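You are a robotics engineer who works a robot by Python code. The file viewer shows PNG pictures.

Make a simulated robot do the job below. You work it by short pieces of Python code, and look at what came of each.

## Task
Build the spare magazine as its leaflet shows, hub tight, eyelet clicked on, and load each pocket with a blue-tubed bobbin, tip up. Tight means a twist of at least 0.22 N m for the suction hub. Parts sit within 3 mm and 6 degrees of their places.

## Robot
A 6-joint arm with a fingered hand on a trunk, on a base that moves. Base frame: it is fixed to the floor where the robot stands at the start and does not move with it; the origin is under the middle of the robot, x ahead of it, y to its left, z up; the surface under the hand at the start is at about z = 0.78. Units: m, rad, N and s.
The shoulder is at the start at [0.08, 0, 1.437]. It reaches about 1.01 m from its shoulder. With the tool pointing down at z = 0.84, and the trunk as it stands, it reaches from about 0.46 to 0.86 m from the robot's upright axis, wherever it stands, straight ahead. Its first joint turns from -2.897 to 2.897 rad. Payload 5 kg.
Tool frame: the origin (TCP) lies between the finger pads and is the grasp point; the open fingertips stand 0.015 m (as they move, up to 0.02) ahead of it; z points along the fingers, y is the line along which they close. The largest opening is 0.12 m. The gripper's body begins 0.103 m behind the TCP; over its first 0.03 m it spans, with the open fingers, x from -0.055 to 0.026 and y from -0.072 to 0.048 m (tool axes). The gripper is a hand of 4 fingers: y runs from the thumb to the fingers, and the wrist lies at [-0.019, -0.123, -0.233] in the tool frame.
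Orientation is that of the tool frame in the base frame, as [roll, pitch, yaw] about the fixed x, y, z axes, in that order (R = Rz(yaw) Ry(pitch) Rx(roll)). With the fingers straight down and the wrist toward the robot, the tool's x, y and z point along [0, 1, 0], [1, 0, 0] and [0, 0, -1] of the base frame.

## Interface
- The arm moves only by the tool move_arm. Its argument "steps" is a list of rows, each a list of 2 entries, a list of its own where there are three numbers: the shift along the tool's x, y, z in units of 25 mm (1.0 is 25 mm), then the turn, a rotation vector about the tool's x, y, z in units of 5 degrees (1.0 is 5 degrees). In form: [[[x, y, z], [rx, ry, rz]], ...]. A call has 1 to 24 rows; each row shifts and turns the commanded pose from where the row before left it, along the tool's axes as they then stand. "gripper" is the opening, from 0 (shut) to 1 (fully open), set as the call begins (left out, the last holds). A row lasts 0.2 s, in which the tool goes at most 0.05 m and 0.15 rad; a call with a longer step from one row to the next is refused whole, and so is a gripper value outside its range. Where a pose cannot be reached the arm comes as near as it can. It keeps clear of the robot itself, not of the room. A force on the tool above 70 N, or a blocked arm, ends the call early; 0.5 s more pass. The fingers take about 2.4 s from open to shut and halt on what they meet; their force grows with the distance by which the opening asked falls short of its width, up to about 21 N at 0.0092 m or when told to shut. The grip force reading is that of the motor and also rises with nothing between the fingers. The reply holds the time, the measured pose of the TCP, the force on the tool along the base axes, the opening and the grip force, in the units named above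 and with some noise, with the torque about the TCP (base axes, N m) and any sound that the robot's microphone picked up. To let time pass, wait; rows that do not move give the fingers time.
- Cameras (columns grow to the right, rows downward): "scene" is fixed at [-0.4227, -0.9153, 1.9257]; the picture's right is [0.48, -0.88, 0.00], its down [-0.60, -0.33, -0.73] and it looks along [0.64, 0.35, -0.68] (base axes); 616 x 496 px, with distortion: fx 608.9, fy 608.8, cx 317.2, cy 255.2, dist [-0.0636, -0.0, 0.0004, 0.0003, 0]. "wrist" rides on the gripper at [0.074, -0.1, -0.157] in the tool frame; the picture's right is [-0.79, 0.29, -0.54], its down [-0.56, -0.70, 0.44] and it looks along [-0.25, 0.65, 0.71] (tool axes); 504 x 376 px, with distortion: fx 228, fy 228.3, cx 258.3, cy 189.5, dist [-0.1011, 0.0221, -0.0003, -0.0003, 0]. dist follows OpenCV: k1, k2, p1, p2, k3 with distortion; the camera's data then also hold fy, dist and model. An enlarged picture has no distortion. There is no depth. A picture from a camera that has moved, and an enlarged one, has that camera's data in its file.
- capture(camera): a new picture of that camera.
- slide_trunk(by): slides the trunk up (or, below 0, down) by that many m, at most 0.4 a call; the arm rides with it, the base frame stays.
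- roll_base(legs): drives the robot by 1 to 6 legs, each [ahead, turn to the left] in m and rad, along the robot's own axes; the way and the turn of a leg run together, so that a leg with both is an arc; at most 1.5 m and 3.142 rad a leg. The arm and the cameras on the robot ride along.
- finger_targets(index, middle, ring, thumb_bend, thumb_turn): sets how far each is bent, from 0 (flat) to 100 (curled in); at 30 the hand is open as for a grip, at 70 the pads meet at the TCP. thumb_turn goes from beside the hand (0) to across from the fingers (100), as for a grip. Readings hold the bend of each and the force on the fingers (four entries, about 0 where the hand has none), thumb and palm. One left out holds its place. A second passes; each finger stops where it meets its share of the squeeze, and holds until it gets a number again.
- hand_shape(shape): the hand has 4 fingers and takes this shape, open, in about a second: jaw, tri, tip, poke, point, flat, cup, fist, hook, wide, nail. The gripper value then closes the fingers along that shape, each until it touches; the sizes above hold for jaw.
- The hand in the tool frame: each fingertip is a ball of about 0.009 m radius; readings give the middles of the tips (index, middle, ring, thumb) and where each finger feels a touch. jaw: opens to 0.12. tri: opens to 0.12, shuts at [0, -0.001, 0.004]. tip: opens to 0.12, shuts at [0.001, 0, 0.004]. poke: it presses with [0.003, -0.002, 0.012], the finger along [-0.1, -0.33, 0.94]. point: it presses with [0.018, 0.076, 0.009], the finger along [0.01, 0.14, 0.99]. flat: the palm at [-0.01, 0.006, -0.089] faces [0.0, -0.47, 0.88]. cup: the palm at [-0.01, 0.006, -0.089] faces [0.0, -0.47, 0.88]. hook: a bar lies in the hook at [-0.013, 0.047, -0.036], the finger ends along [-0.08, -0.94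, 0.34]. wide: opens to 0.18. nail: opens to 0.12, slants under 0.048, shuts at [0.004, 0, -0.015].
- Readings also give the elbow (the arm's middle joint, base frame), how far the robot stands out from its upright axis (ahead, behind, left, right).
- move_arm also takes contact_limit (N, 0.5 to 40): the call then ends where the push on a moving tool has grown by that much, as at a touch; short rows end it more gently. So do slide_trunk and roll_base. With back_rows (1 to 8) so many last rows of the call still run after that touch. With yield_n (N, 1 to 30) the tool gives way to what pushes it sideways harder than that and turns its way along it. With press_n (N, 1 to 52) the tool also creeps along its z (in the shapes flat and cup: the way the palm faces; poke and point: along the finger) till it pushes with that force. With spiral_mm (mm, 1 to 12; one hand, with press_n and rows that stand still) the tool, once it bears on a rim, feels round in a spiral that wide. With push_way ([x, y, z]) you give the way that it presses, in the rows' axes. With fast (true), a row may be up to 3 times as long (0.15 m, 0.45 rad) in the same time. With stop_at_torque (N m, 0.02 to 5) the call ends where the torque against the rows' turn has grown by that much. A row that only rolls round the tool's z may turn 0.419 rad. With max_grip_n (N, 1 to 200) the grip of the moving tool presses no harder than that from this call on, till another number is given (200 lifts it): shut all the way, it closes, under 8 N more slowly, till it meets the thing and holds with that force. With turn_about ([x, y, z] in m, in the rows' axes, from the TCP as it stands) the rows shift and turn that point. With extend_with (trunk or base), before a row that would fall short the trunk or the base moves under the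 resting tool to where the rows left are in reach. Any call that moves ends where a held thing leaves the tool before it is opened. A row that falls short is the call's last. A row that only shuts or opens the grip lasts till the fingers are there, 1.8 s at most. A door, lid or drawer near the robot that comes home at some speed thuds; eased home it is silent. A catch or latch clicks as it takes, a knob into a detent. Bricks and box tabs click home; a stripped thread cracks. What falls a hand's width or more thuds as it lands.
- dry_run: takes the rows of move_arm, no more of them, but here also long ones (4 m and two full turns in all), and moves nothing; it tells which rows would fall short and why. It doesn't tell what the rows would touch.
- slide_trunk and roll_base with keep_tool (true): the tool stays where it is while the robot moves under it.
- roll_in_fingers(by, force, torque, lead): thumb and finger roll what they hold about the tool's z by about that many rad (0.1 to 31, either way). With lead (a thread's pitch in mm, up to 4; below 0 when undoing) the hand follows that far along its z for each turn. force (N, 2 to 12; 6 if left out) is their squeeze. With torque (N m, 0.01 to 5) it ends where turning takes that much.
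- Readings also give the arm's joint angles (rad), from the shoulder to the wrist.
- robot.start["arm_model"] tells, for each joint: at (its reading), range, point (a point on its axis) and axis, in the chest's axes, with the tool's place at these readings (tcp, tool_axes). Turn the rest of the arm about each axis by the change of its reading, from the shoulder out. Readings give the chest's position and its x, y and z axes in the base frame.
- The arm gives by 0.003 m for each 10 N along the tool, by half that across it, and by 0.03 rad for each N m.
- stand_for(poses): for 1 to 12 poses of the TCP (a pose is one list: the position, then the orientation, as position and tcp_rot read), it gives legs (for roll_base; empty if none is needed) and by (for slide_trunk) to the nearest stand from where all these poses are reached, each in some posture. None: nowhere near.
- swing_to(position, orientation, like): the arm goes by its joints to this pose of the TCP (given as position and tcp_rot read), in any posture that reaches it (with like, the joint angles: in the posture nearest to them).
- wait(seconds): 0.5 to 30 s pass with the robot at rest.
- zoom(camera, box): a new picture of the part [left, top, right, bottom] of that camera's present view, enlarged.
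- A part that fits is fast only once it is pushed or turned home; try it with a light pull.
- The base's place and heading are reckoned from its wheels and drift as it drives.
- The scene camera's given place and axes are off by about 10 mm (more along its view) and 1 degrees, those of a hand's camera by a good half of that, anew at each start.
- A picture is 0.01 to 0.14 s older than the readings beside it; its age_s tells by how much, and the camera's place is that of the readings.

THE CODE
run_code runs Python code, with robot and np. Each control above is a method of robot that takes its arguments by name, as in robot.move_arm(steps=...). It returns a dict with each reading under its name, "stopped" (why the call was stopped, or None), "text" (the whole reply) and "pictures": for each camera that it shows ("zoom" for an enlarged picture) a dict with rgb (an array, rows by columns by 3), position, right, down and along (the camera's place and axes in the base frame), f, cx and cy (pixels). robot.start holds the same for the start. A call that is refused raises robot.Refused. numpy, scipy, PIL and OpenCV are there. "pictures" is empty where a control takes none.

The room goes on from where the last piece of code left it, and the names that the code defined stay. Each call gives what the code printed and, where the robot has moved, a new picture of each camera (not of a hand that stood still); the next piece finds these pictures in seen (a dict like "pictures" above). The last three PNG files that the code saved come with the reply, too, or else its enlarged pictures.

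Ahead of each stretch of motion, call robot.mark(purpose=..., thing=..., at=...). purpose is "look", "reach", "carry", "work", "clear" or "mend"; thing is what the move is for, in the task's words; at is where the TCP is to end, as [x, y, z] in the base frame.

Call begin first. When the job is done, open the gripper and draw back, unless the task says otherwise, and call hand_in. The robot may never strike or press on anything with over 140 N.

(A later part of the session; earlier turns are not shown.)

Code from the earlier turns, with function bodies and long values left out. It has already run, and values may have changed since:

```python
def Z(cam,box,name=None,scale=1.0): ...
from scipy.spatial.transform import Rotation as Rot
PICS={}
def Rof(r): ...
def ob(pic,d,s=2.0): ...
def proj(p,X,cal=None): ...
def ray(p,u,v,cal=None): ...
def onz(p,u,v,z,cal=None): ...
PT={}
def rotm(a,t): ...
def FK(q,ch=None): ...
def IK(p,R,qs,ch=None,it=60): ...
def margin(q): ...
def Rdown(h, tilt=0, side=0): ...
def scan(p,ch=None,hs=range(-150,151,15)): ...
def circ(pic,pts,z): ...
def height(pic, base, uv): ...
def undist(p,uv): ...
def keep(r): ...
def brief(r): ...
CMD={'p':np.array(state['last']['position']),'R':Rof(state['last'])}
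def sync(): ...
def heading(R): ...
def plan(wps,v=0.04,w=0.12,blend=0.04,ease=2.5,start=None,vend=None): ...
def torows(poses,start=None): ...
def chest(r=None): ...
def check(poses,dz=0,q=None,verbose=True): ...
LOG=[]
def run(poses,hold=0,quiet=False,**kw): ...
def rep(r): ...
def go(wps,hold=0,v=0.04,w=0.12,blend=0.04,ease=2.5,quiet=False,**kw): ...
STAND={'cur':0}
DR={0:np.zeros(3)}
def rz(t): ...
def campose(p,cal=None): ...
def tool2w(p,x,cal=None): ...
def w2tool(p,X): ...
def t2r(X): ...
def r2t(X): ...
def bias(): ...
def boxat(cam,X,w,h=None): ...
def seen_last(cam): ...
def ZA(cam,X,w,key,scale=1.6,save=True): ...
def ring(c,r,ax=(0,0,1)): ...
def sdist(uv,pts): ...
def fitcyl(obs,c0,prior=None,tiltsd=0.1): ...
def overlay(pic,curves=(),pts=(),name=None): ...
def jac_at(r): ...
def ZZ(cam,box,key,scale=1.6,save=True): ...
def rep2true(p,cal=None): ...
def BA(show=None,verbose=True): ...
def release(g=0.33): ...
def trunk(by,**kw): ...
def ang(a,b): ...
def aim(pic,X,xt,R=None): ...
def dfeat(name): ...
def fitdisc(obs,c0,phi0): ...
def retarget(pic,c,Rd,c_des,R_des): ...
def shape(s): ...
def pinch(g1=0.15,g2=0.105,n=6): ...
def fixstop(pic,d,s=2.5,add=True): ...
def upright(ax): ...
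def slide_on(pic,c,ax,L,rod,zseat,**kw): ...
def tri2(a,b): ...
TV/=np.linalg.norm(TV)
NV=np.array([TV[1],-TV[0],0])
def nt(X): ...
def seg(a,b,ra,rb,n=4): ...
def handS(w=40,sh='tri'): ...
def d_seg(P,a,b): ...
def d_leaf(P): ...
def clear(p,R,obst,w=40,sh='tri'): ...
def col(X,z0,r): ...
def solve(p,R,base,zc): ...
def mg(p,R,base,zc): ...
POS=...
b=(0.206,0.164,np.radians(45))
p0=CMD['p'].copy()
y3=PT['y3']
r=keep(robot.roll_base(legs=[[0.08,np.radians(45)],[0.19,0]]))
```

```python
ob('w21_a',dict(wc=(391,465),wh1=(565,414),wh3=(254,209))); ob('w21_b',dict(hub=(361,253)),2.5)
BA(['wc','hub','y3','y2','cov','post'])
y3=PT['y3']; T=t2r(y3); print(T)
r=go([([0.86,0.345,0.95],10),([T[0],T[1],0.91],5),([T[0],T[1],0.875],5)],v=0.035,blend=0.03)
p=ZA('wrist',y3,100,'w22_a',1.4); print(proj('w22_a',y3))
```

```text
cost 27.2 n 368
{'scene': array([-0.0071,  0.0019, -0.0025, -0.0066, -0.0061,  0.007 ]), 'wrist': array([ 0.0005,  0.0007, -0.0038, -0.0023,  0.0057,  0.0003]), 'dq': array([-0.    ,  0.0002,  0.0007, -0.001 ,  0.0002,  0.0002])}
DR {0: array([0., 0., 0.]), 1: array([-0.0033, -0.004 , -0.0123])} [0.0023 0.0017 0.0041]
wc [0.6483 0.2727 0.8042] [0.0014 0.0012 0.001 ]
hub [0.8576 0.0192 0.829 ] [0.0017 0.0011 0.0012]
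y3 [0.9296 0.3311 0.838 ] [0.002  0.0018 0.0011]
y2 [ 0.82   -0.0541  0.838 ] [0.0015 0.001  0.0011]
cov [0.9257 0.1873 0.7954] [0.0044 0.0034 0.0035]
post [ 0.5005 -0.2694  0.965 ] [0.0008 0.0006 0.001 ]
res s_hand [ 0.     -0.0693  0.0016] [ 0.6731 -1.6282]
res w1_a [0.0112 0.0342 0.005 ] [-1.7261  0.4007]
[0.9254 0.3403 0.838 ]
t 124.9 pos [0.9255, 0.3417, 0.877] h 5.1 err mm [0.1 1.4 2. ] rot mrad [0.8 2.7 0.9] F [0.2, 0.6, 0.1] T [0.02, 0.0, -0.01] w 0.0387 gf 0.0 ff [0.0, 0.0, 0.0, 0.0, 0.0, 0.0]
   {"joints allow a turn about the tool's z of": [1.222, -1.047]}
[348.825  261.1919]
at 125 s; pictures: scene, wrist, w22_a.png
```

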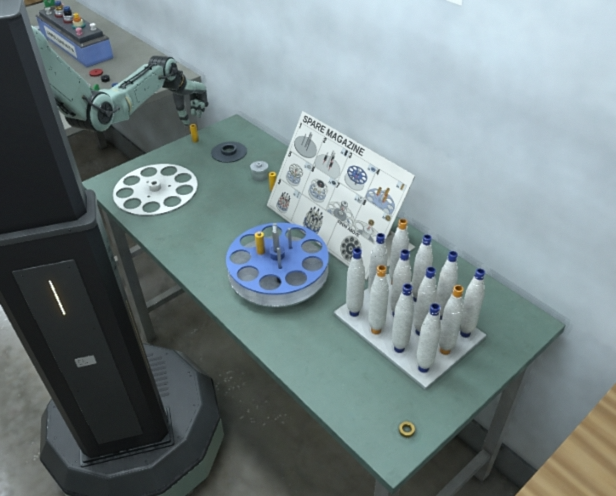

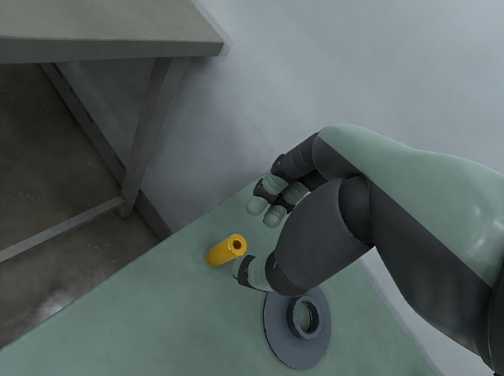

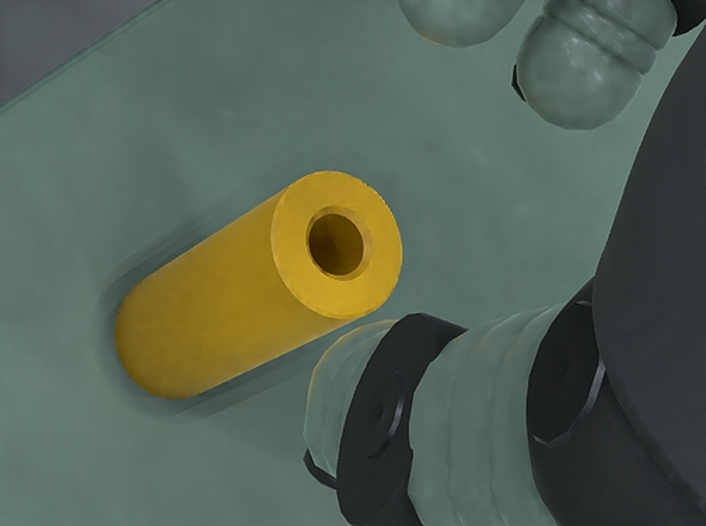

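```python
ob('w22_a',dict(y3=(339,243)))
p=ZZ('wrist',[255,280,350,376],'w22_b',1.4); print(proj('w22_b',PT['cov']))
BA(['y3','cov','post'])
Y=onz('w22_a',339,243,PT['y3'][2])
tgt=aim('w22_a',Y,[0,0.001,-0.005])
r=go([(tgt+[0,0,0.022],None),(tgt,None)],v=0.012,ease=1.5,blend=0.01)
p=ZZ('wrist',[215,195,305,275],'w23_a',1.3)
print(proj('w23_a',tool2w('w23_a',[0,0.001,-0.005])))
```

```text
[375.376  199.9121]
cost 28.3 n 376
{'scene': array([-0.0062,  0.0031, -0.0027, -0.0058, -0.0067,  0.007 ]), 'wrist': array([ 0.0006,  0.0009, -0.0039, -0.0016,  0.0052,  0.0001]), 'dq': array([-0.    ,  0.0001,  0.0005, -0.0008,  0.0008,  0.0001])}
DR {0: array([0., 0., 0.]), 1: array([-0.0044, -0.0038, -0.014 ])} [0.0021 0.0017 0.0034]
y3 [0.9309 0.3329 0.8376] [0.0017 0.0013 0.0011]
cov [0.9258 0.1877 0.7958] [0.0044 0.0034 0.0035]
post [ 0.5006 -0.2693  0.9649] [0.0008 0.0006 0.001 ]
res s_hand [ 0.     -0.0693  0.0016] [ 0.6557 -1.6569]
res w1_a [0.0112 0.0342 0.005 ] [-1.7211  0.4203]
t 126.4 pos [0.9248, 0.3409, 0.8317] h 5.1 err mm [-0.6 -0.7  1.4] rot mrad [0.9 0.7 0.9] F [1.1, -0.4, -0.2] T [0.0, 0.05, 0.03] w 0.0387 gf 0.0 ff [0.0, 0.0, 0.0, 0.0, 0.1, 0.1]
   {"joints allow a turn about the tool's z of": [0.873, -0.698]}
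[355.2865 236.3775]
at 126 s; pictures: scene, wrist, w22_b.png, w23_a.png
```

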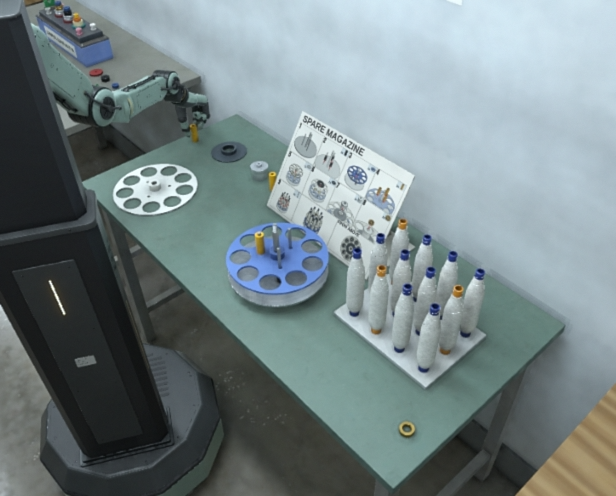

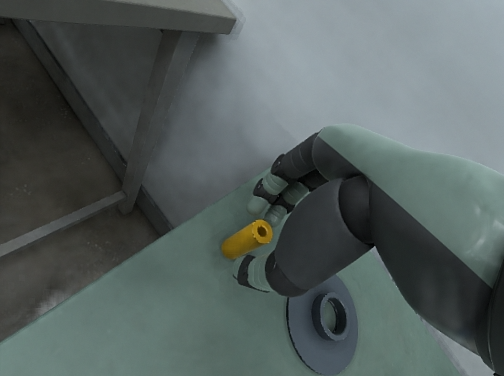

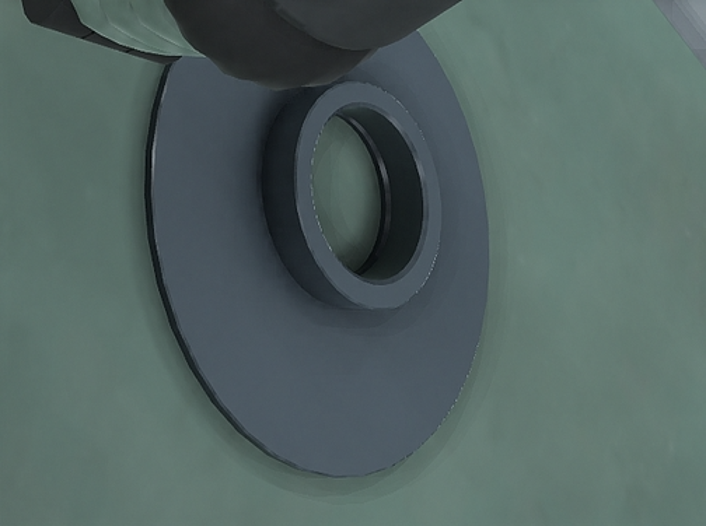

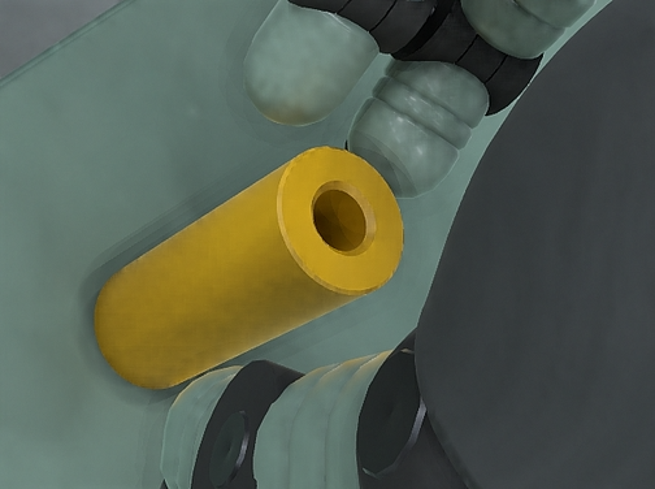

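```python
ob('w22_b',dict(cov=(369,194)),3)
ms=[]
for k,p in PICS.items():
    if p['cam']=='wrist':
        A=np.stack([p['right'],p['down'],p['along']],1); ms.append(np.r_[p['R'].T@(p['position']-p['tcp']),Rot.from_matrix(p['R'].T@A).as_rotvec()])
ms=np.array(ms); MNT=np.median(ms,0); print(MNT,np.abs(ms-MNT).max(0))
AMNT=Rot.from_rotvec(MNT[3:]).as_matrix()
def fixtcp(p):
    if p['cam']=='wrist':
        A=np.stack([p['right'],p['down'],p['along']],1); U,_,Vt=np.linalg.svd(A); p['R']=U@Vt@AMNT.T; p['tcp']=p['position']-p['R']@MNT[:3]
for p in PICS.values(): fixtcp(p)
_ZZ2=ZZ
def ZZ(cam,box,key,scale=1.6,save=True):
    p=_ZZ2(cam,box,key,scale,save); fixtcp(p); return p
r=pinch()
assert r['finger forces'][4]>1.5
rB=PT['rB']; R=Rdown(-66)
tgt=t2r([rB[0],rB[1],0.9267+0.054+0.010])-R@[0.0005,-0.001,0]
robot.mark(purpose='carry',thing='yellow spacer',at=[tgt[0],tgt[1],0.913])
p0=CMD['p'].copy()
P=plan([(p0+[0,0,0.06],3),([0.72,0.10,0.99],-30),([0.60,-0.20,1.0],-60),(tgt+[0.02,0.02,0.006],-65),(tgt,-66)],v=0.045,blend=0.04)
check(P); print(min(clear(r2t(p),R,{'leaf':None})['leaf'] for p,R in P),min(clear(r2t(p),R,{'post':col(PT['post'],0.8,0.0075)},20)['post'] for p,R in P), clear(np.r_[rB[:2],0.914],Rdown(-66),{'post':col(PT['post'],0.8,0.0075)},36))
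r=run(P)
p=ZA('wrist',rB+[0,0,0.03],90,'w24_a',2)
p=ZA('scene',rB+[0,0,0.0],60,'s24_a',1.6)
```

```text
[ 0.0746 -0.1003 -0.1568 -0.6085  0.8394  2.4533] [0.0021 0.0016 0.0022 0.004  0.0033 0.0044]
t 127.7 pos [0.9245, 0.3409, 0.8315] h 5.1 err mm [-0.9 -0.7  1.2] rot mrad [0.8 2.7 0.9] F [0.2, -0.6, 0.6] T [0.0, 0.02, 0.04] w 0.0193 gf 3.4 ff [1.5, 0.9, 0.0, 0.1, 2.5, 0.0]
   {'mean force': [0.15, -0.21, -0.13], 'touch': [[0.007, 0.011, 0.0038], [-0.0062, 0.0095, 0.0037], None, [0.0009, -0.008, 0.0022]], "joints allow a turn about the tool's z of": [0.873, -0.698]}
t 128.6 pos [0.9245, 0.3409, 0.8317] h 5.1 err mm [-0.9 -0.7  1.4] rot mrad [0.8 2.7 0.9] F [0.0, -0.2, -0.5] T [0.03, -0.02, -0.04] w 0.0153 gf 6.5 ff [2.7, 2.0, 0.1, 0.0, 4.3, 0.0]
   {'mean force': [0.02, 0.23, 0.11], 'touch': [[0.0068, 0.0114, 0.0042], [-0.0071, 0.01, 0.0037], None, [0.0018, -0.0087, 0.003]], "joints allow a turn about the tool's z of": [0.873, -0.698]}
rows 21 margin 0.48 err 0.0000 dq 0.18 elbow low [0.2895 0.2129 1.0987] q end [ 1.8647  0.2253  0.      1.772  -0.0513 -1.3535  0.0775]
131 26 {'post': 9}
t 133.1 pos [0.5482, -0.2825, 0.9904] h -65.9 err mm [ 1.3 -1.9 -0.3] rot mrad [2.  2.  1.1] F [-0.6, 0.9, 0.0] T [-0.01, -0.01, -0.01] w 0.0152 gf 5.5 ff [2.6, 1.9, 0.0, 0.0, 3.9, 0.0]
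   {'touch': [[0.0068, 0.0105, 0.0048], [-0.0066, 0.0098, 0.0048], None, [0.0006, -0.0096, 0.0036]], "joints allow a turn about the tool's z of": [1.745, -2.618]}
at 133 s; pictures: scene, wrist, w24_a.png, s24_a.png
```

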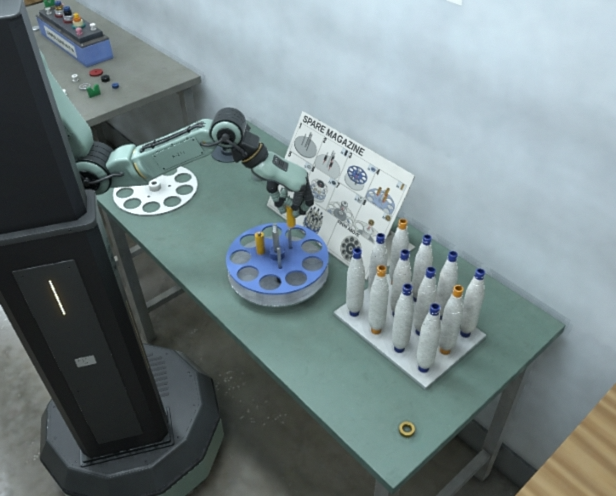

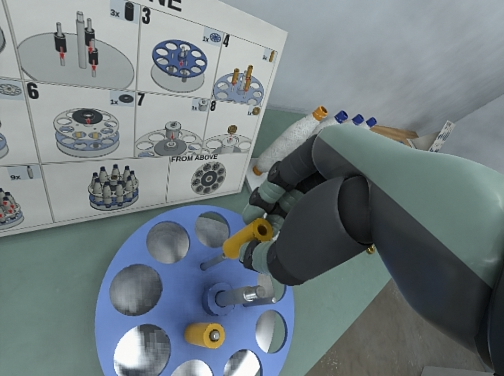

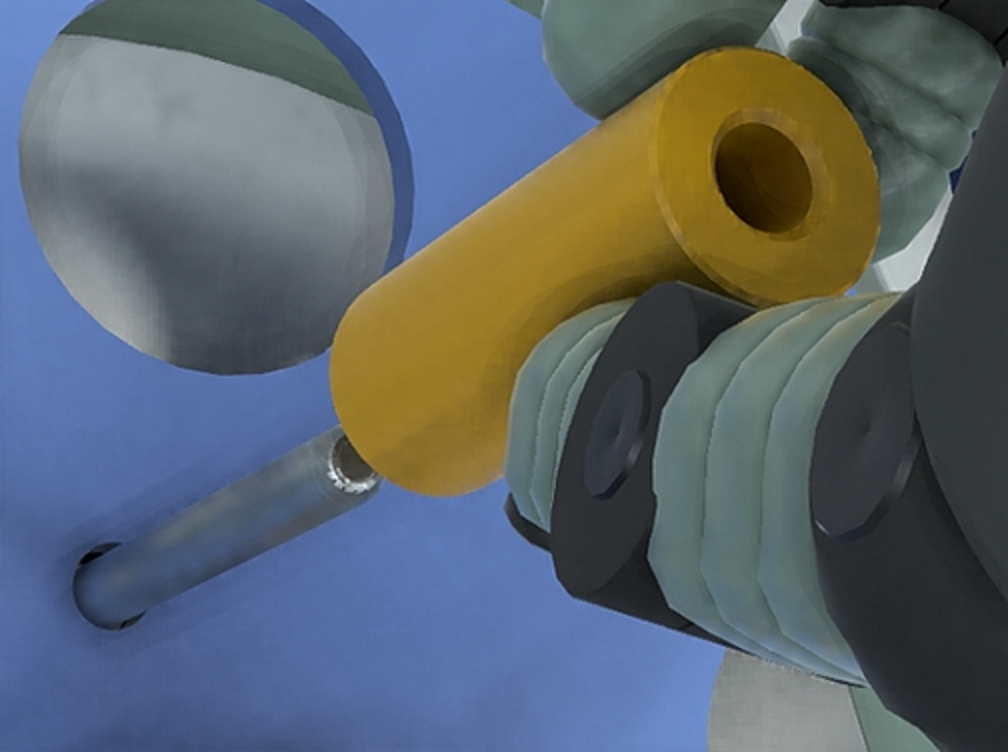

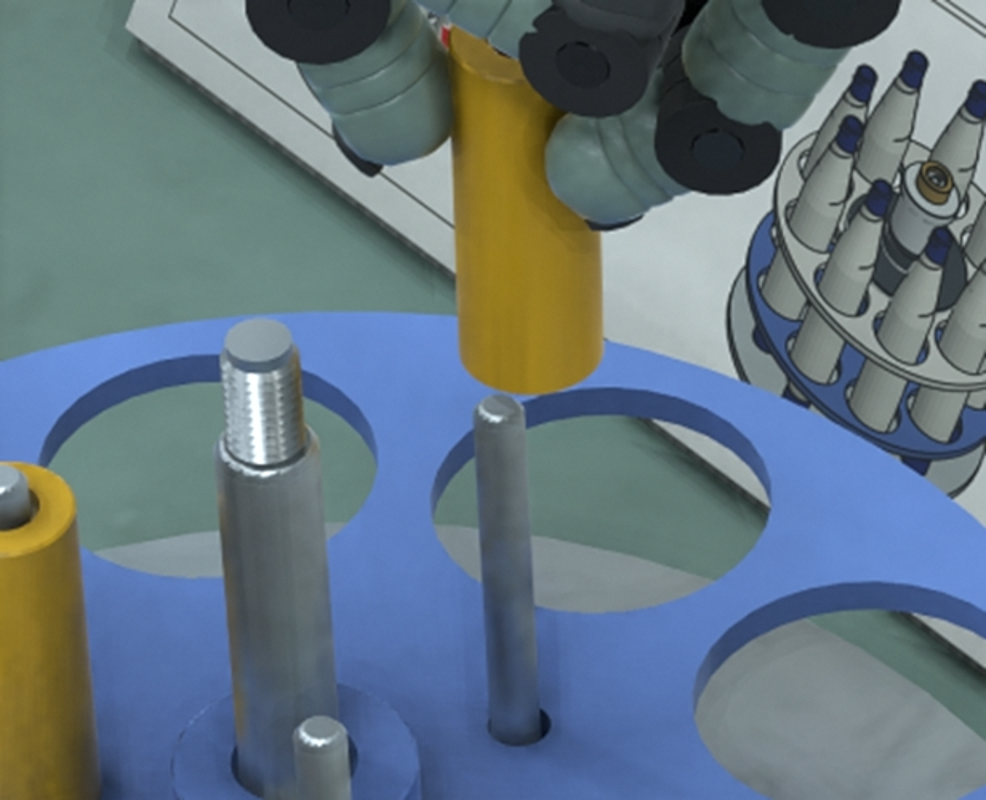

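```python
ob('w24_a',dict(rB=(358,457)),3)
p=ZZ('wrist',[180,270,290,350],'w24_b',1.4)
for n in ['rA','post','rC']: print(n,proj('w24_b',PT[n]))
```

```text
rA [247.5326 408.7891]
post [517.6543 122.6634]
rC [597.8798 175.932 ]
at 133 s; pictures: w24_b.png
```

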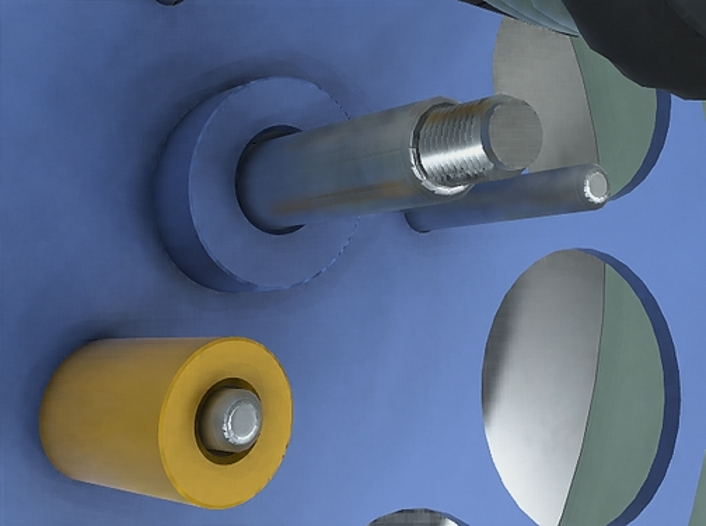

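```python
ob('w24_b',dict(rA=(242,422),post=(515,135),rC=(597,185)),2.5)
BA(['rB','post','y2','cov','hub','wc'])
rB=PT['rB']
c,ax=fitcyl([('s24_a',0.0575,0.011,[(460,355),(532,393),(604,348),(482,382),(584,380)]),('s24_a',0.0005,0.011,[(450,45),(470,72),(505,82)]),
 ('w24_a',0.0005,0.011,[(735,46),(880,215),(835,92),(650,150),(675,72),(685,250),(848,290)]),('w24_a',0,0,[(770,174)]),('w24_a',0.0575,0.011,[(329,375),(355,298),(360,455),(435,496),(395,485)])],tool2w('w24_a',[0,0.001,-0.005]))
eb=c-ax*0.058-rB; et=c-rB
print('in tool',w2tool('w24_a',c),w2tool('w24_a',c-ax*0.058),'bottom - rod',eb,'top-rod',et)
assert abs(np.linalg.norm(eb[:2])-0.005)<0.002
r=slide_on('w24_a',c,ax,0.058,rB,0.8615)
p=ZA('scene',rB-[0,0,0.03],70,'s25_a',1.2)
```

```text
cost 25.6 n 392
{'scene': array([-0.0066,  0.0019, -0.0037, -0.0056, -0.0063,  0.0069]), 'wrist': array([ 0.0017,  0.    , -0.0051, -0.0018,  0.0052,  0.0002]), 'dq': array([-0.    ,  0.0005,  0.0002, -0.001 ,  0.0006,  0.0003])}
DR {0: array([0., 0., 0.]), 1: array([-0.0033, -0.005 , -0.0118])} [0.0007 0.0007 0.0016]
rB [ 0.5426 -0.2842  0.9284] [0.0008 0.0006 0.001 ]
post [ 0.5008 -0.2696  0.9668] [0.0007 0.0006 0.001 ]
y2 [ 0.8205 -0.054   0.8398] [0.0014 0.0009 0.0011]
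cov [0.9265 0.1878 0.7971] [0.0015 0.0011 0.0012]
hub [0.8579 0.0192 0.8311] [0.0016 0.001  0.0011]
wc [0.6483 0.2724 0.8064] [0.0014 0.0009 0.001 ]
top [ 0.5462 -0.2901  0.9988] tilt deg [ 1.5231 -1.1877] rms px 2.8
in tool [ 0.001   0.0027 -0.0074] [0.0001 0.0011 0.0505] bottom - rod [ 0.002  -0.0047  0.0125] top-rod [ 0.0036 -0.0059  0.0704]
STOPPED: stopped in row 12: the force on the tool changed by as much as was asked; the commanded pose now lies on the row's line, as far along as the tool got
t 137.3 pos [0.5452, -0.2742, 0.9144] h -66.0 err mm [0. 0. 0.] rot mrad [0. 0. 0.] F [0.2, -0.1, 0.3] T [0.0, -0.03, 0.01] w 0.0151 gf 5.5 ff [2.8, 2.3, 0.0, 0.0, 4.4, 0.0]
   {'touch': [[0.0074, 0.0108, 0.005], [-0.0067, 0.0096, 0.0039], None, [0.0019, -0.0085, 0.0042]], "joints allow a turn about the tool's z of": [2.443, -2.269], 'stopped in row 12': "the force on the tool changed by as much as was asked; the commanded pose now lies on the row's line, as far along as the tool got"}
at 137 s; pictures: scene, wrist, s25_a.png
```

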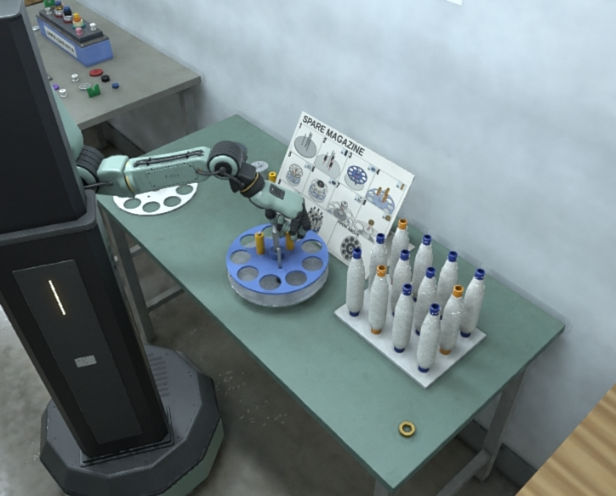

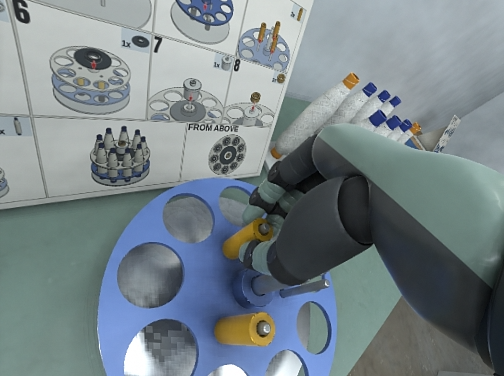

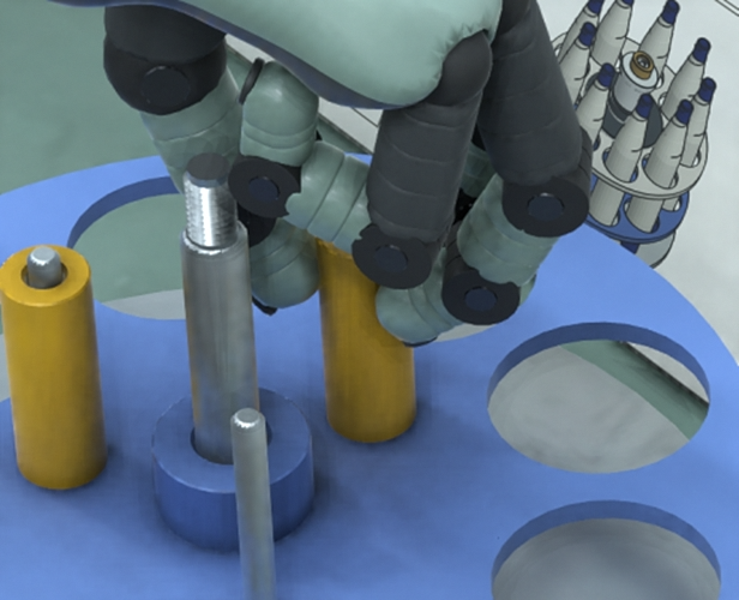

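```python
y2=PT['y2']; Ry=Rdown(8,0,-14)
OB={'leaf':None,'hub':col(PT['hub']-[0,0,0.005],0.78,0.028),'post':col(PT['post'],0.8,0.0075)}
g=t2r(y2)-Ry@[0,0.001,-0.007]
hov=g+[0,0,0.04]+0.008*TV
p0=CMD['p'].copy()
P=plan([([p0[0],p0[1],1.0],None),([0.62,-0.12,1.01],-40),(g+0.06*TV-0.06*NV+[0,0,0.12],Rdown(0,0,-12)),(hov,Ry)],v=0.035,blend=0.03)
check(P); cl=[clear(r2t(p),R,OB) for p,R in P]; print({k:min(c[k] for c in cl) for k in OB},clear(r2t(hov),Ry,OB),clear(r2t(g),Ry,OB))
assert min(c['leaf'] for c in cl)>12
robot.mark(purpose='clear',thing='yellow spacer',at=[p0[0],p0[1],1.0])
r=release()
robot.mark(purpose='reach',thing='yellow spacer',at=list(g))
r=run(P)
p=ZA('wrist',y2,100,'w26_a',1.4); print(proj('w26_a',y2))
p=ZA('scene',y2+[0,0,0.08],110,'s26_a',1.4)
```

```text
rows 20 margin 0.53 err 0.0000 dq 0.14 elbow low [0.3056 0.1806 1.1022] q end [ 1.302   0.2987  0.      1.3122  0.2546 -0.9701 -0.8024]
{'leaf': 24, 'hub': 39, 'post': 4} {'leaf': 24, 'hub': 39, 'post': 275} {'leaf': 17, 'hub': 23, 'post': 254}
t 143.3 pos [0.8222, -0.0404, 0.8718] h 7.9 err mm [-0.9 -0.9 -1.2] rot mrad [ 2.5 -1.2 -1. ] F [0.2, 0.4, 0.6] T [0.01, 0.01, -0.05] w 0.0393 gf 0.2 ff [0.1, 0.0, 0.1, 0.1, 0.1, 0.0]
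   {"joints allow a turn about the tool's z of": [2.269, -1.222]}
[349.961 257.352]
at 143 s; pictures: scene, wrist, w26_a.png, s26_a.png
```

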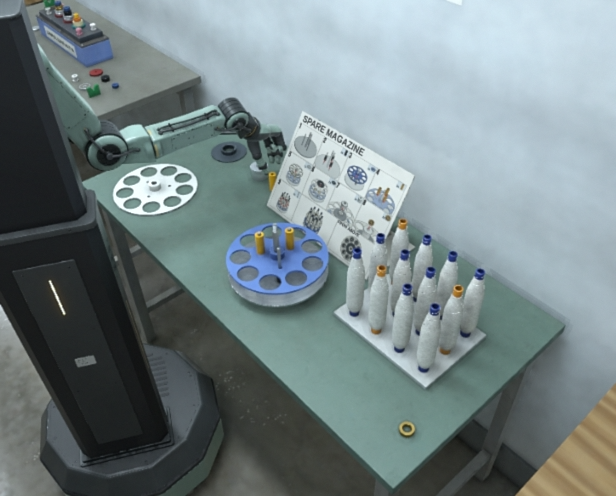

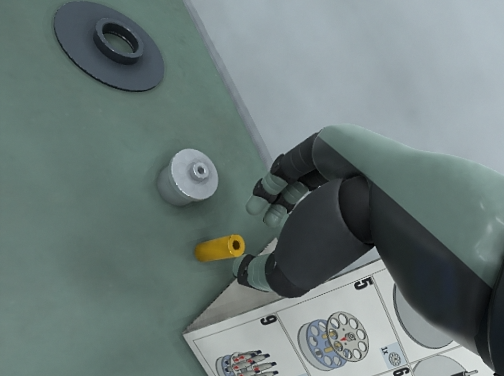

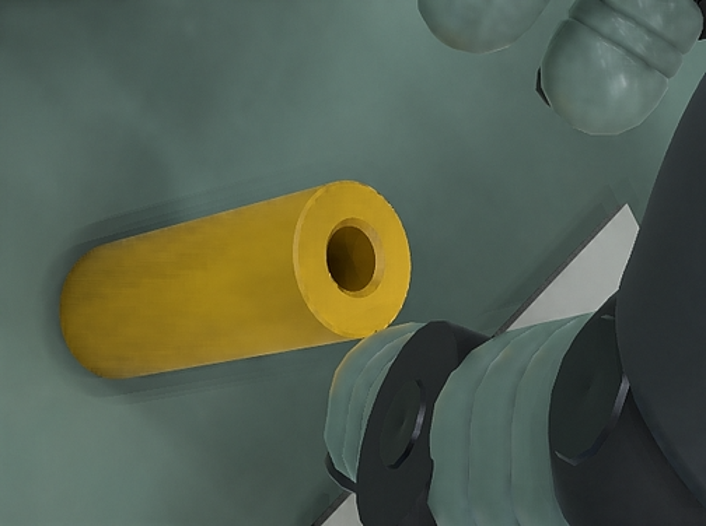

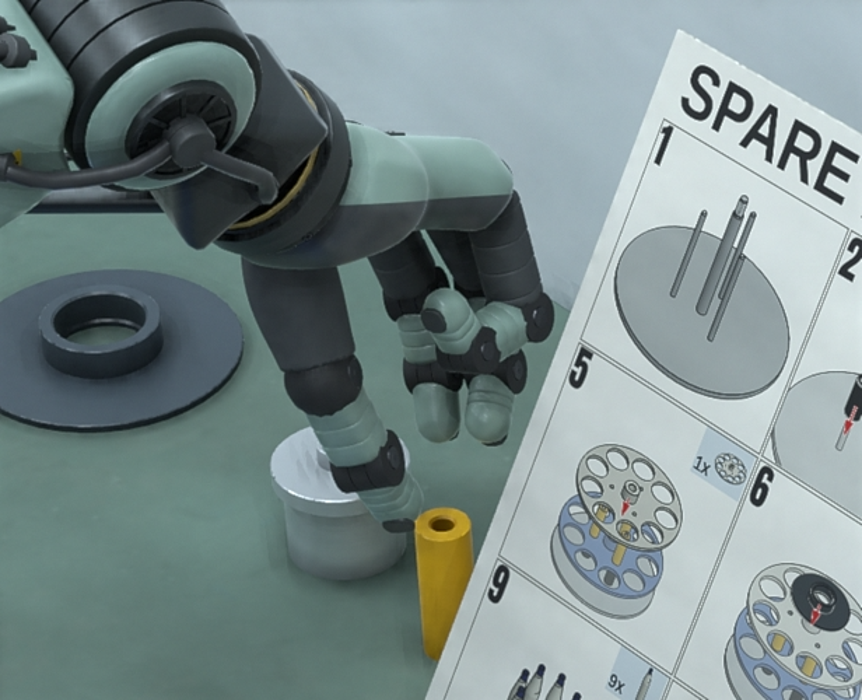

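```python
ob('w26_a',dict(y2=(355,257)))
p=ZZ('wrist',[145,135,235,215],'w26_b',1.6); print(proj('w26_b',PT['hub']))
p=ZZ('wrist',[45,0,175,98],'w26_c',1.6); print(proj('w26_c',PT['cov']))
Y=onz('w26_a',355,257,PT['y2'][2])
tgt=aim('w26_a',Y-[0,0,0.0115],[0,0.001,0.004])
r=go([(tgt+[0,0,0.022],None),(tgt,None)],v=0.012,ease=1.5,blend=0.01)
r=pinch(); print(r['fingertips'])
p=ZZ('wrist',[200,195,305,275],'w27_a',1.5)
```

```text
[492.4465 271.6301]
[476.4093 253.4661]
t 144.8 pos [0.8207, -0.0441, 0.83] h 7.8 err mm [-0.9 -0.3 -1.9] rot mrad [ 4.9 -3.8 -4.3] F [-1.2, 0.4, 0.3] T [0.01, -0.01, 0.0] w 0.0393 gf 0.1 ff [0.0, 0.0, 0.0, 0.0, 0.1, 0.0]
   {"joints allow a turn about the tool's z of": [1.92, -1.047]}
t 146.1 pos [0.8205, -0.0439, 0.8297] h 7.9 err mm [-1.1 -0.1 -2.2] rot mrad [ 4.2 -5.9 -1.8] F [-0.4, -0.4, 0.3] T [0.01, -0.01, 0.0] w 0.0184 gf 3.3 ff [0.4, 0.0, 0.0, 0.0, 0.4, 0.0]
   {'mean force': [-0.11, 0.05, -0.06], 'touch': [[0.0069, 0.0097, 0.0061], None, None, [0.0012, -0.0092, 0.0034]], "joints allow a turn about the tool's z of": [1.92, -1.047]}
t 147.0 pos [0.8206, -0.0439, 0.8296] h 7.9 err mm [-1.  -0.1 -2.3] rot mrad [ 4.2 -5.9 -1.8] F [-0.5, 0.1, -0.5] T [0.03, -0.02, -0.01] w 0.0171 gf 5.9 ff [2.1, 1.1, 0.0, 0.0, 3.3, 0.0]
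   {'mean force': [0.29, -0.21, -0.11], 'touch': [[0.0078, 0.0101, 0.0049], [-0.0067, 0.0093, 0.0028], None, [0.0014, -0.0088, 0.0032]], "joints allow a turn about the tool's z of": [1.92, -1.047]}
[[0.0101, 0.0176, 0.0046], [-0.0107, 0.016, 0.0042], [-0.0328, -0.0072, -0.0759], [-0.0003, -0.017, 0.0032]]
at 147 s; pictures: scene, wrist, w26_b.png, w26_c.png, w27_a.png
```

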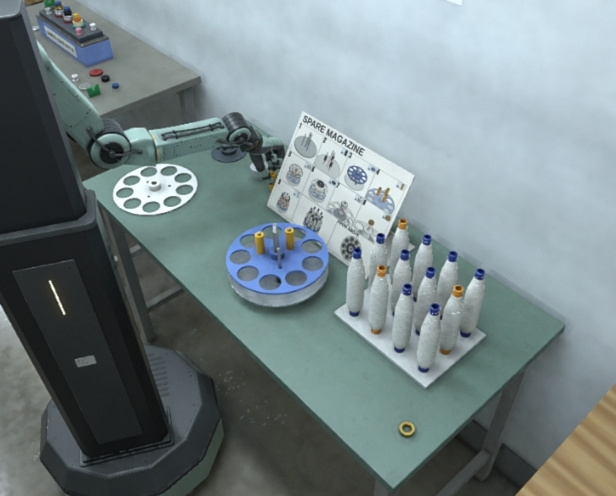

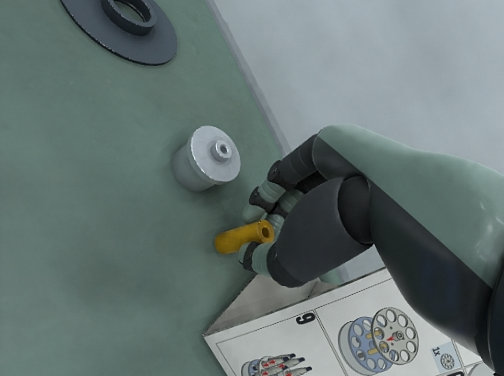

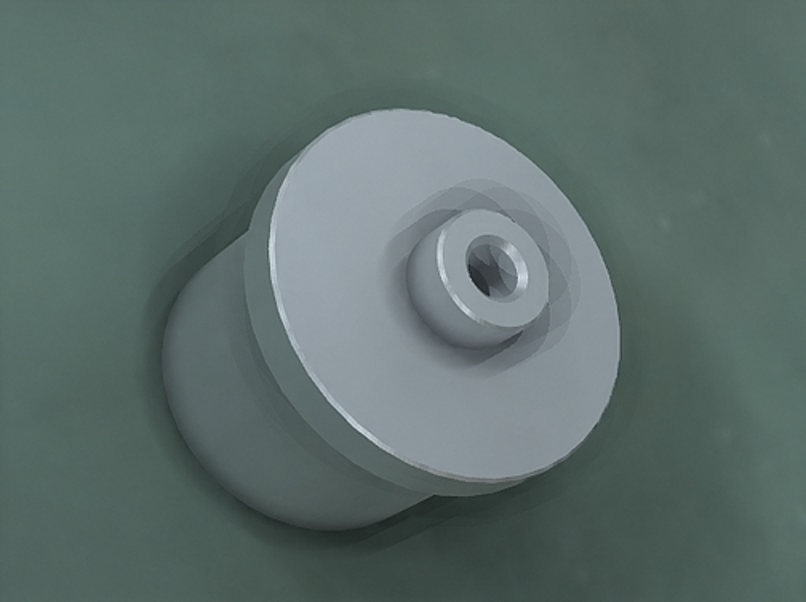

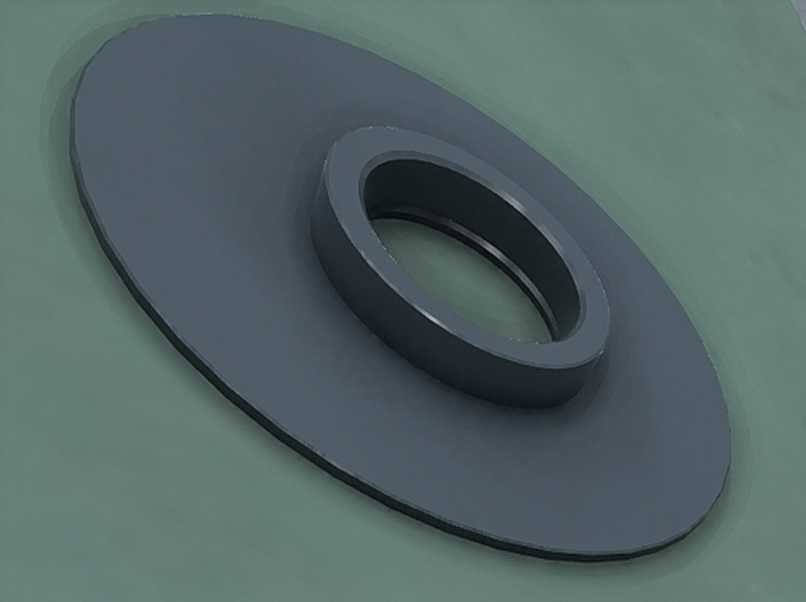

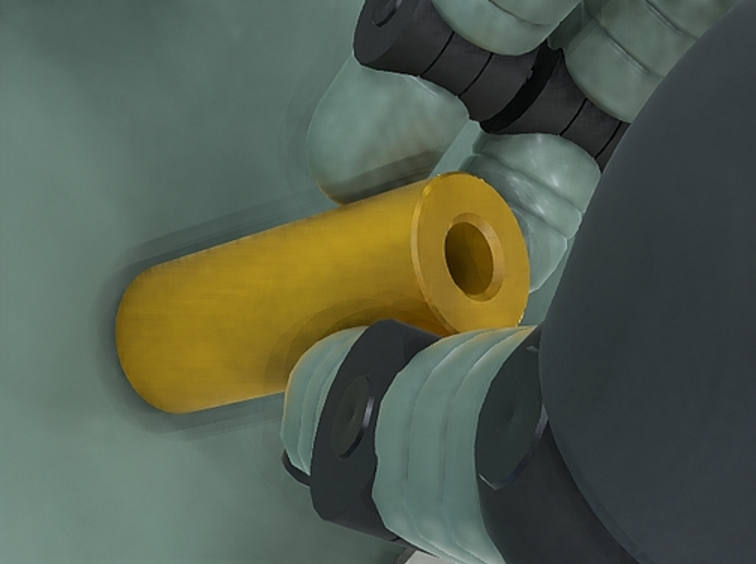

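```python
ob('w26_b',dict(hub=(497,268)),2.5); ob('w26_c',dict(cov=(474,250)),3)
rC=PT['rC']; Rc=Rdown(-49,0,-14)
tgt=t2r([rC[0],rC[1],rC[2]+0.010])+[0,0,0.049]-Rc@[0.0005,0.0,0.002]*[1,1,0]
robot.mark(purpose='carry',thing='yellow spacer',at=[tgt[0],tgt[1],0.911])
p0=CMD['p'].copy()
P=plan([(p0+[0,0,0.035]+0.005*TV,None),(p0+0.04*TV-0.09*NV+[0,0,0.12],Rdown(0,0,-14)),([0.52,-0.12,1.015],Rdown(-35,0,-14)),(tgt+[-0.02,0.03,0.02],Rc),(tgt,Rc)],v=0.04,blend=0.03)
check(P); cl=[clear(r2t(p),R,OB,20) for p,R in P]; print({k:min(c[k] for c in cl) for k in OB},clear(np.r_[rC[:2],0.911],Rc,OB,36))
print('spacer to post',min(np.linalg.norm((r2t(p)-PT['post'])[:2]) for p,R in P), [round(p[2],3) for p,R in P][-8:])
assert min(c['leaf'] for c in cl)>12
r=run(P)
p=ZA('wrist',rC+[0,0,0.03],90,'w28_a',2)
p=ZA('scene',rC+[0,0,0.0],60,'s28_a',1.6)
p=ZZ('wrist',[120,150,240,270],'w28_b',1.4)
for n in ['rA','post','rB']: print(n,proj('w28_b',PT[n]))
```

```text
rows 19 margin 0.34 err 0.0000 dq 0.18 elbow low [0.2606 0.2222 1.0976] q end [ 1.9885  0.1612  0.      1.8424  0.0175 -1.3195 -0.4177]
{'leaf': 20, 'hub': 24, 'post': 24} {'leaf': 173, 'hub': 419, 'post': 26}
spacer to post 0.04334941855300349 [np.float64(1.009), np.float64(1.014), np.float64(1.012), np.float64(1.011), np.float64(1.009), np.float64(1.002), np.float64(0.991), np.float64(0.987)]
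t 151.3 pos [0.4699, -0.2949, 0.9845] h -49.0 err mm [-1.4 -1.3 -3. ] rot mrad [ 3.4 -0.1 -0.2] F [-0.3, 0.2, 0.1] T [-0.01, 0.01, -0.01] w 0.0179 gf 6.1 ff [2.5, 1.8, 0.0, 0.0, 4.1, 0.1]
   {'touch': [[0.0085, 0.0104, 0.0044], [-0.0066, 0.0098, 0.0036], None, [0.0008, -0.0089, 0.0026]], "joints allow a turn about the tool's z of": [2.094, -1.571]}
rA [203.4417 381.5627]
post [486.2102 252.8866]
rB [394.9552 116.0656]
at 151 s; pictures: scene, wrist, w28_a.png, s28_a.png, w28_b.png
```

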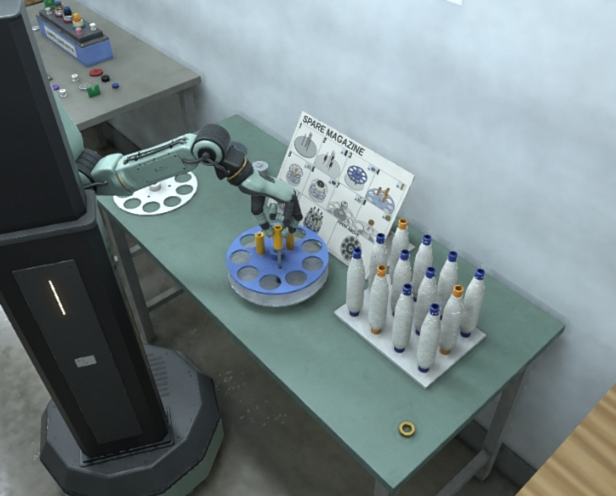

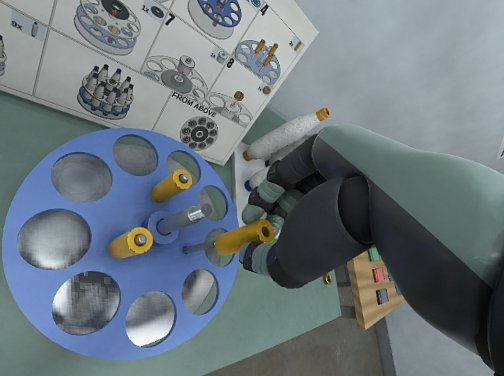

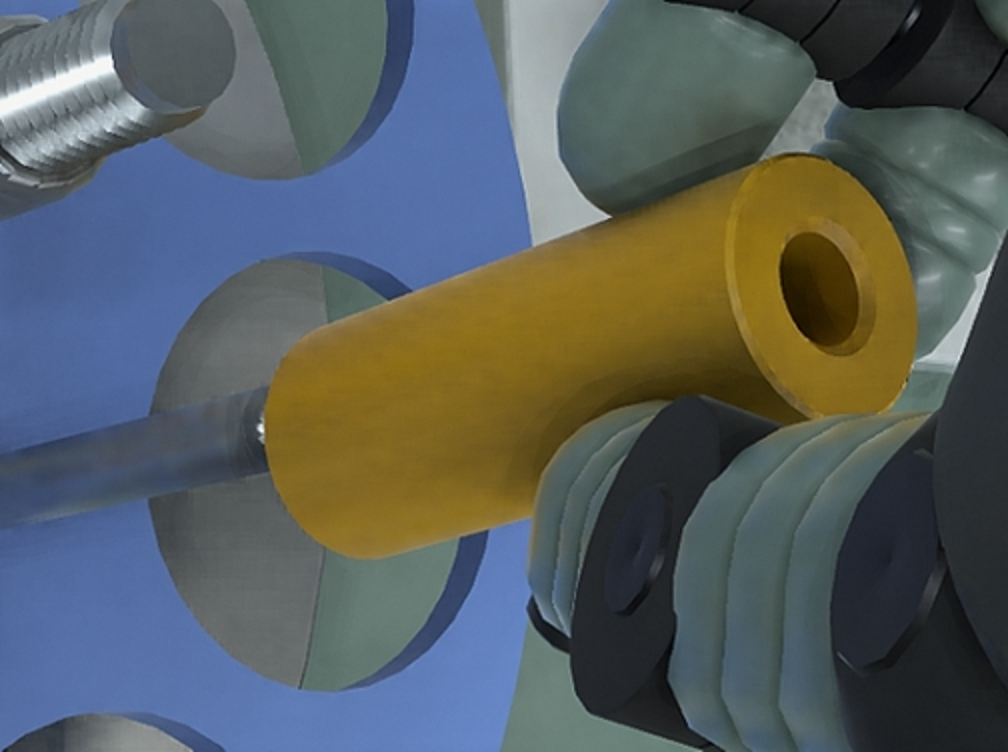

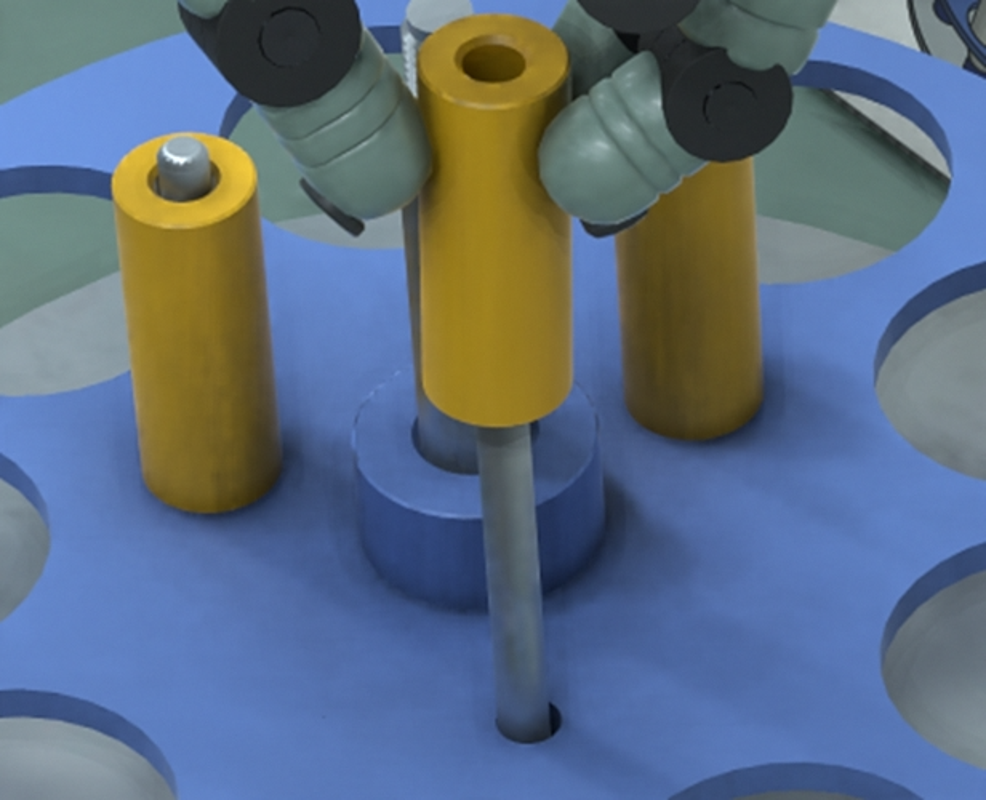

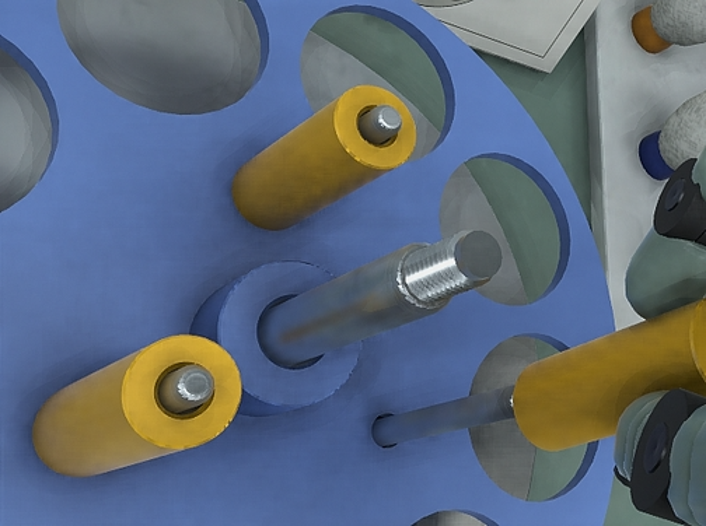

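```python
fixstop('w28_b',dict(rA=(196,383),post=(478,255),rB=(388,118)))
c,ax=fitcyl([('s28_a',0.0575,0.011,[(423,380),(498,428),(574,378),(445,414),(552,412)]),('s28_a',0.0005,0.011,[(418,62),(494,14),(568,60),(494,110)]),('s28_a',0,0,[(494,60)]),
 ('w28_a',0.0005,0.011,[(795,153),(917,330),(875,200),(725,255),(745,180),(760,365),(890,405)]),('w28_a',0,0,[(827,285)]),('w28_a',0.0575,0.011,[(265,430),(290,348),(295,518),(370,558),(330,548)])],tool2w('w28_a',[0,0.001,-0.005]))
eb=c-ax*0.058-rC; et=c-rC
print('in tool',w2tool('w28_a',c),w2tool('w28_a',c-ax*0.058),'bottom - rod',eb,'top-rod',et)
assert np.linalg.norm(eb[:2])<0.004
r=slide_on('w28_a',c,ax,0.058,rC,0.8625)
p=ZA('scene',rC-[0,0,0.03],70,'s29_a',1.2)
```

```text
stop fix [-0.1 -1.   0.8 -0.1 -0.3 -0.3] res [ 0.1  0.2  0.7 -0.2  0.6 -0.3]
top [ 0.4677 -0.3018  0.995 ] tilt deg [ 3.3899 -2.0158] rms px 3.9
in tool [-0.0016  0.0027 -0.0083] [ 0.011  -0.0011  0.0482] bottom - rod [-0.0034 -0.0016  0.0087] top-rod [-0.     -0.0036  0.0666]
t 155.2 pos [0.4716, -0.2914, 0.9125] h -49.1 err mm [-0.2 -1.1 -0.3] rot mrad [ 4.2 -5.  -0.2] F [-0.6, 0.3, 2.0] T [0.01, -0.02, 0.02] w 0.0173 gf 6.1 ff [3.6, 2.4, 0.1, 0.1, 4.9, 0.0]
   {'touch': [[0.0075, 0.0115, 0.0053], [-0.0059, 0.0101, 0.0027], None, [0.0012, -0.01, 0.0036]], "joints allow a turn about the tool's z of": [2.967, -0.524]}
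at 155 s; pictures: scene, wrist, s29_a.png
```

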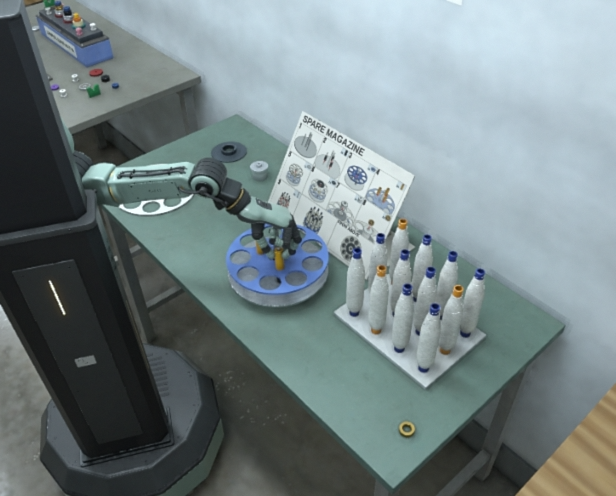

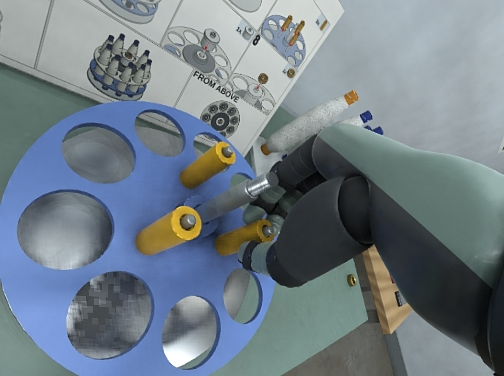

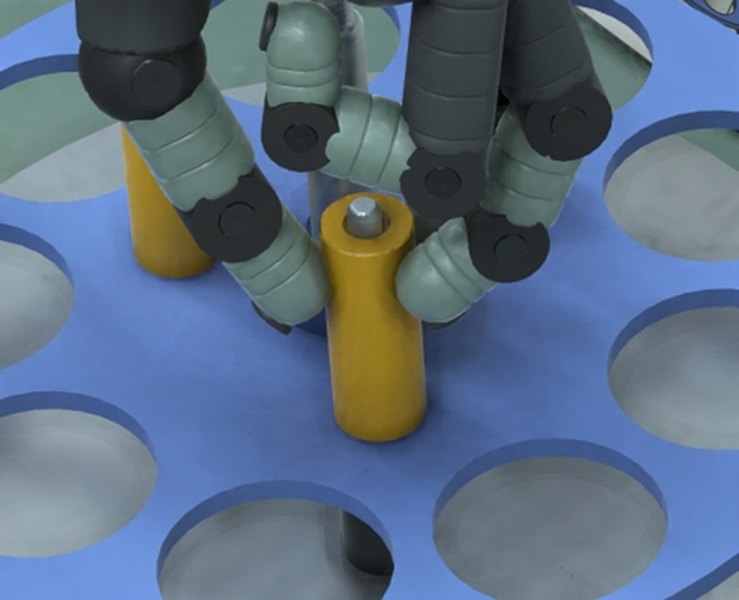

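```python
wc=PT['wc']; print(wc,PT['wh1'],[round(ang(n,'wc'),1) for n in ('wh1','wh2','wh3')])
T=t2r(wc); p0=CMD['p'].copy()
robot.mark(purpose='clear',thing='yellow spacer',at=[p0[0],p0[1],0.99])
r=release()
robot.mark(purpose='reach',thing='white disc',at=[T[0],T[1],0.803])
r=go([([p0[0]-0.005,p0[1]-0.004,1.0],Rdown(-49,0,-10)),([0.56,-0.05,1.0],-25),([T[0],T[1]-0.01,0.89],22),([T[0],T[1],0.845],25)],v=0.045,blend=0.03,gripper=0.48)
p=ZA('wrist',wc,130,'w30_a',1.6)
for n in ['wh1','wh2','wh3','wc']: print(n,proj('w30_a',PT[n]))
p=ZA('scene',PT['post']-[0,0,0.07],100,'s30_a',1.2)
```

```text
[0.6483 0.2724 0.8064] [0.6781 0.2401 0.7866] [np.float64(-47.3), np.float64(-167.7), np.float64(72.6)]
t 161.2 pos [0.6426, 0.2773, 0.8431] h 24.9 err mm [-2.6 -1.8 -1.9] rot mrad [ 5.1 -1.6 -1.1] F [1.0, 0.1, 0.5] T [0.0, 0.01, 0.04] w 0.0569 gf 0.0 ff [0.1, 0.0, 0.0, 0.1, 0.1, 0.1]
   {"joints allow a turn about the tool's z of": [2.269, -1.92]}
wh1 [553.0911 364.4536]
wh2 [199.8577 531.8191]
wh3 [261.1527  98.212 ]
wc [401.5352 291.1662]
at 161 s; pictures: scene, wrist, w30_a.png, s30_a.png
```

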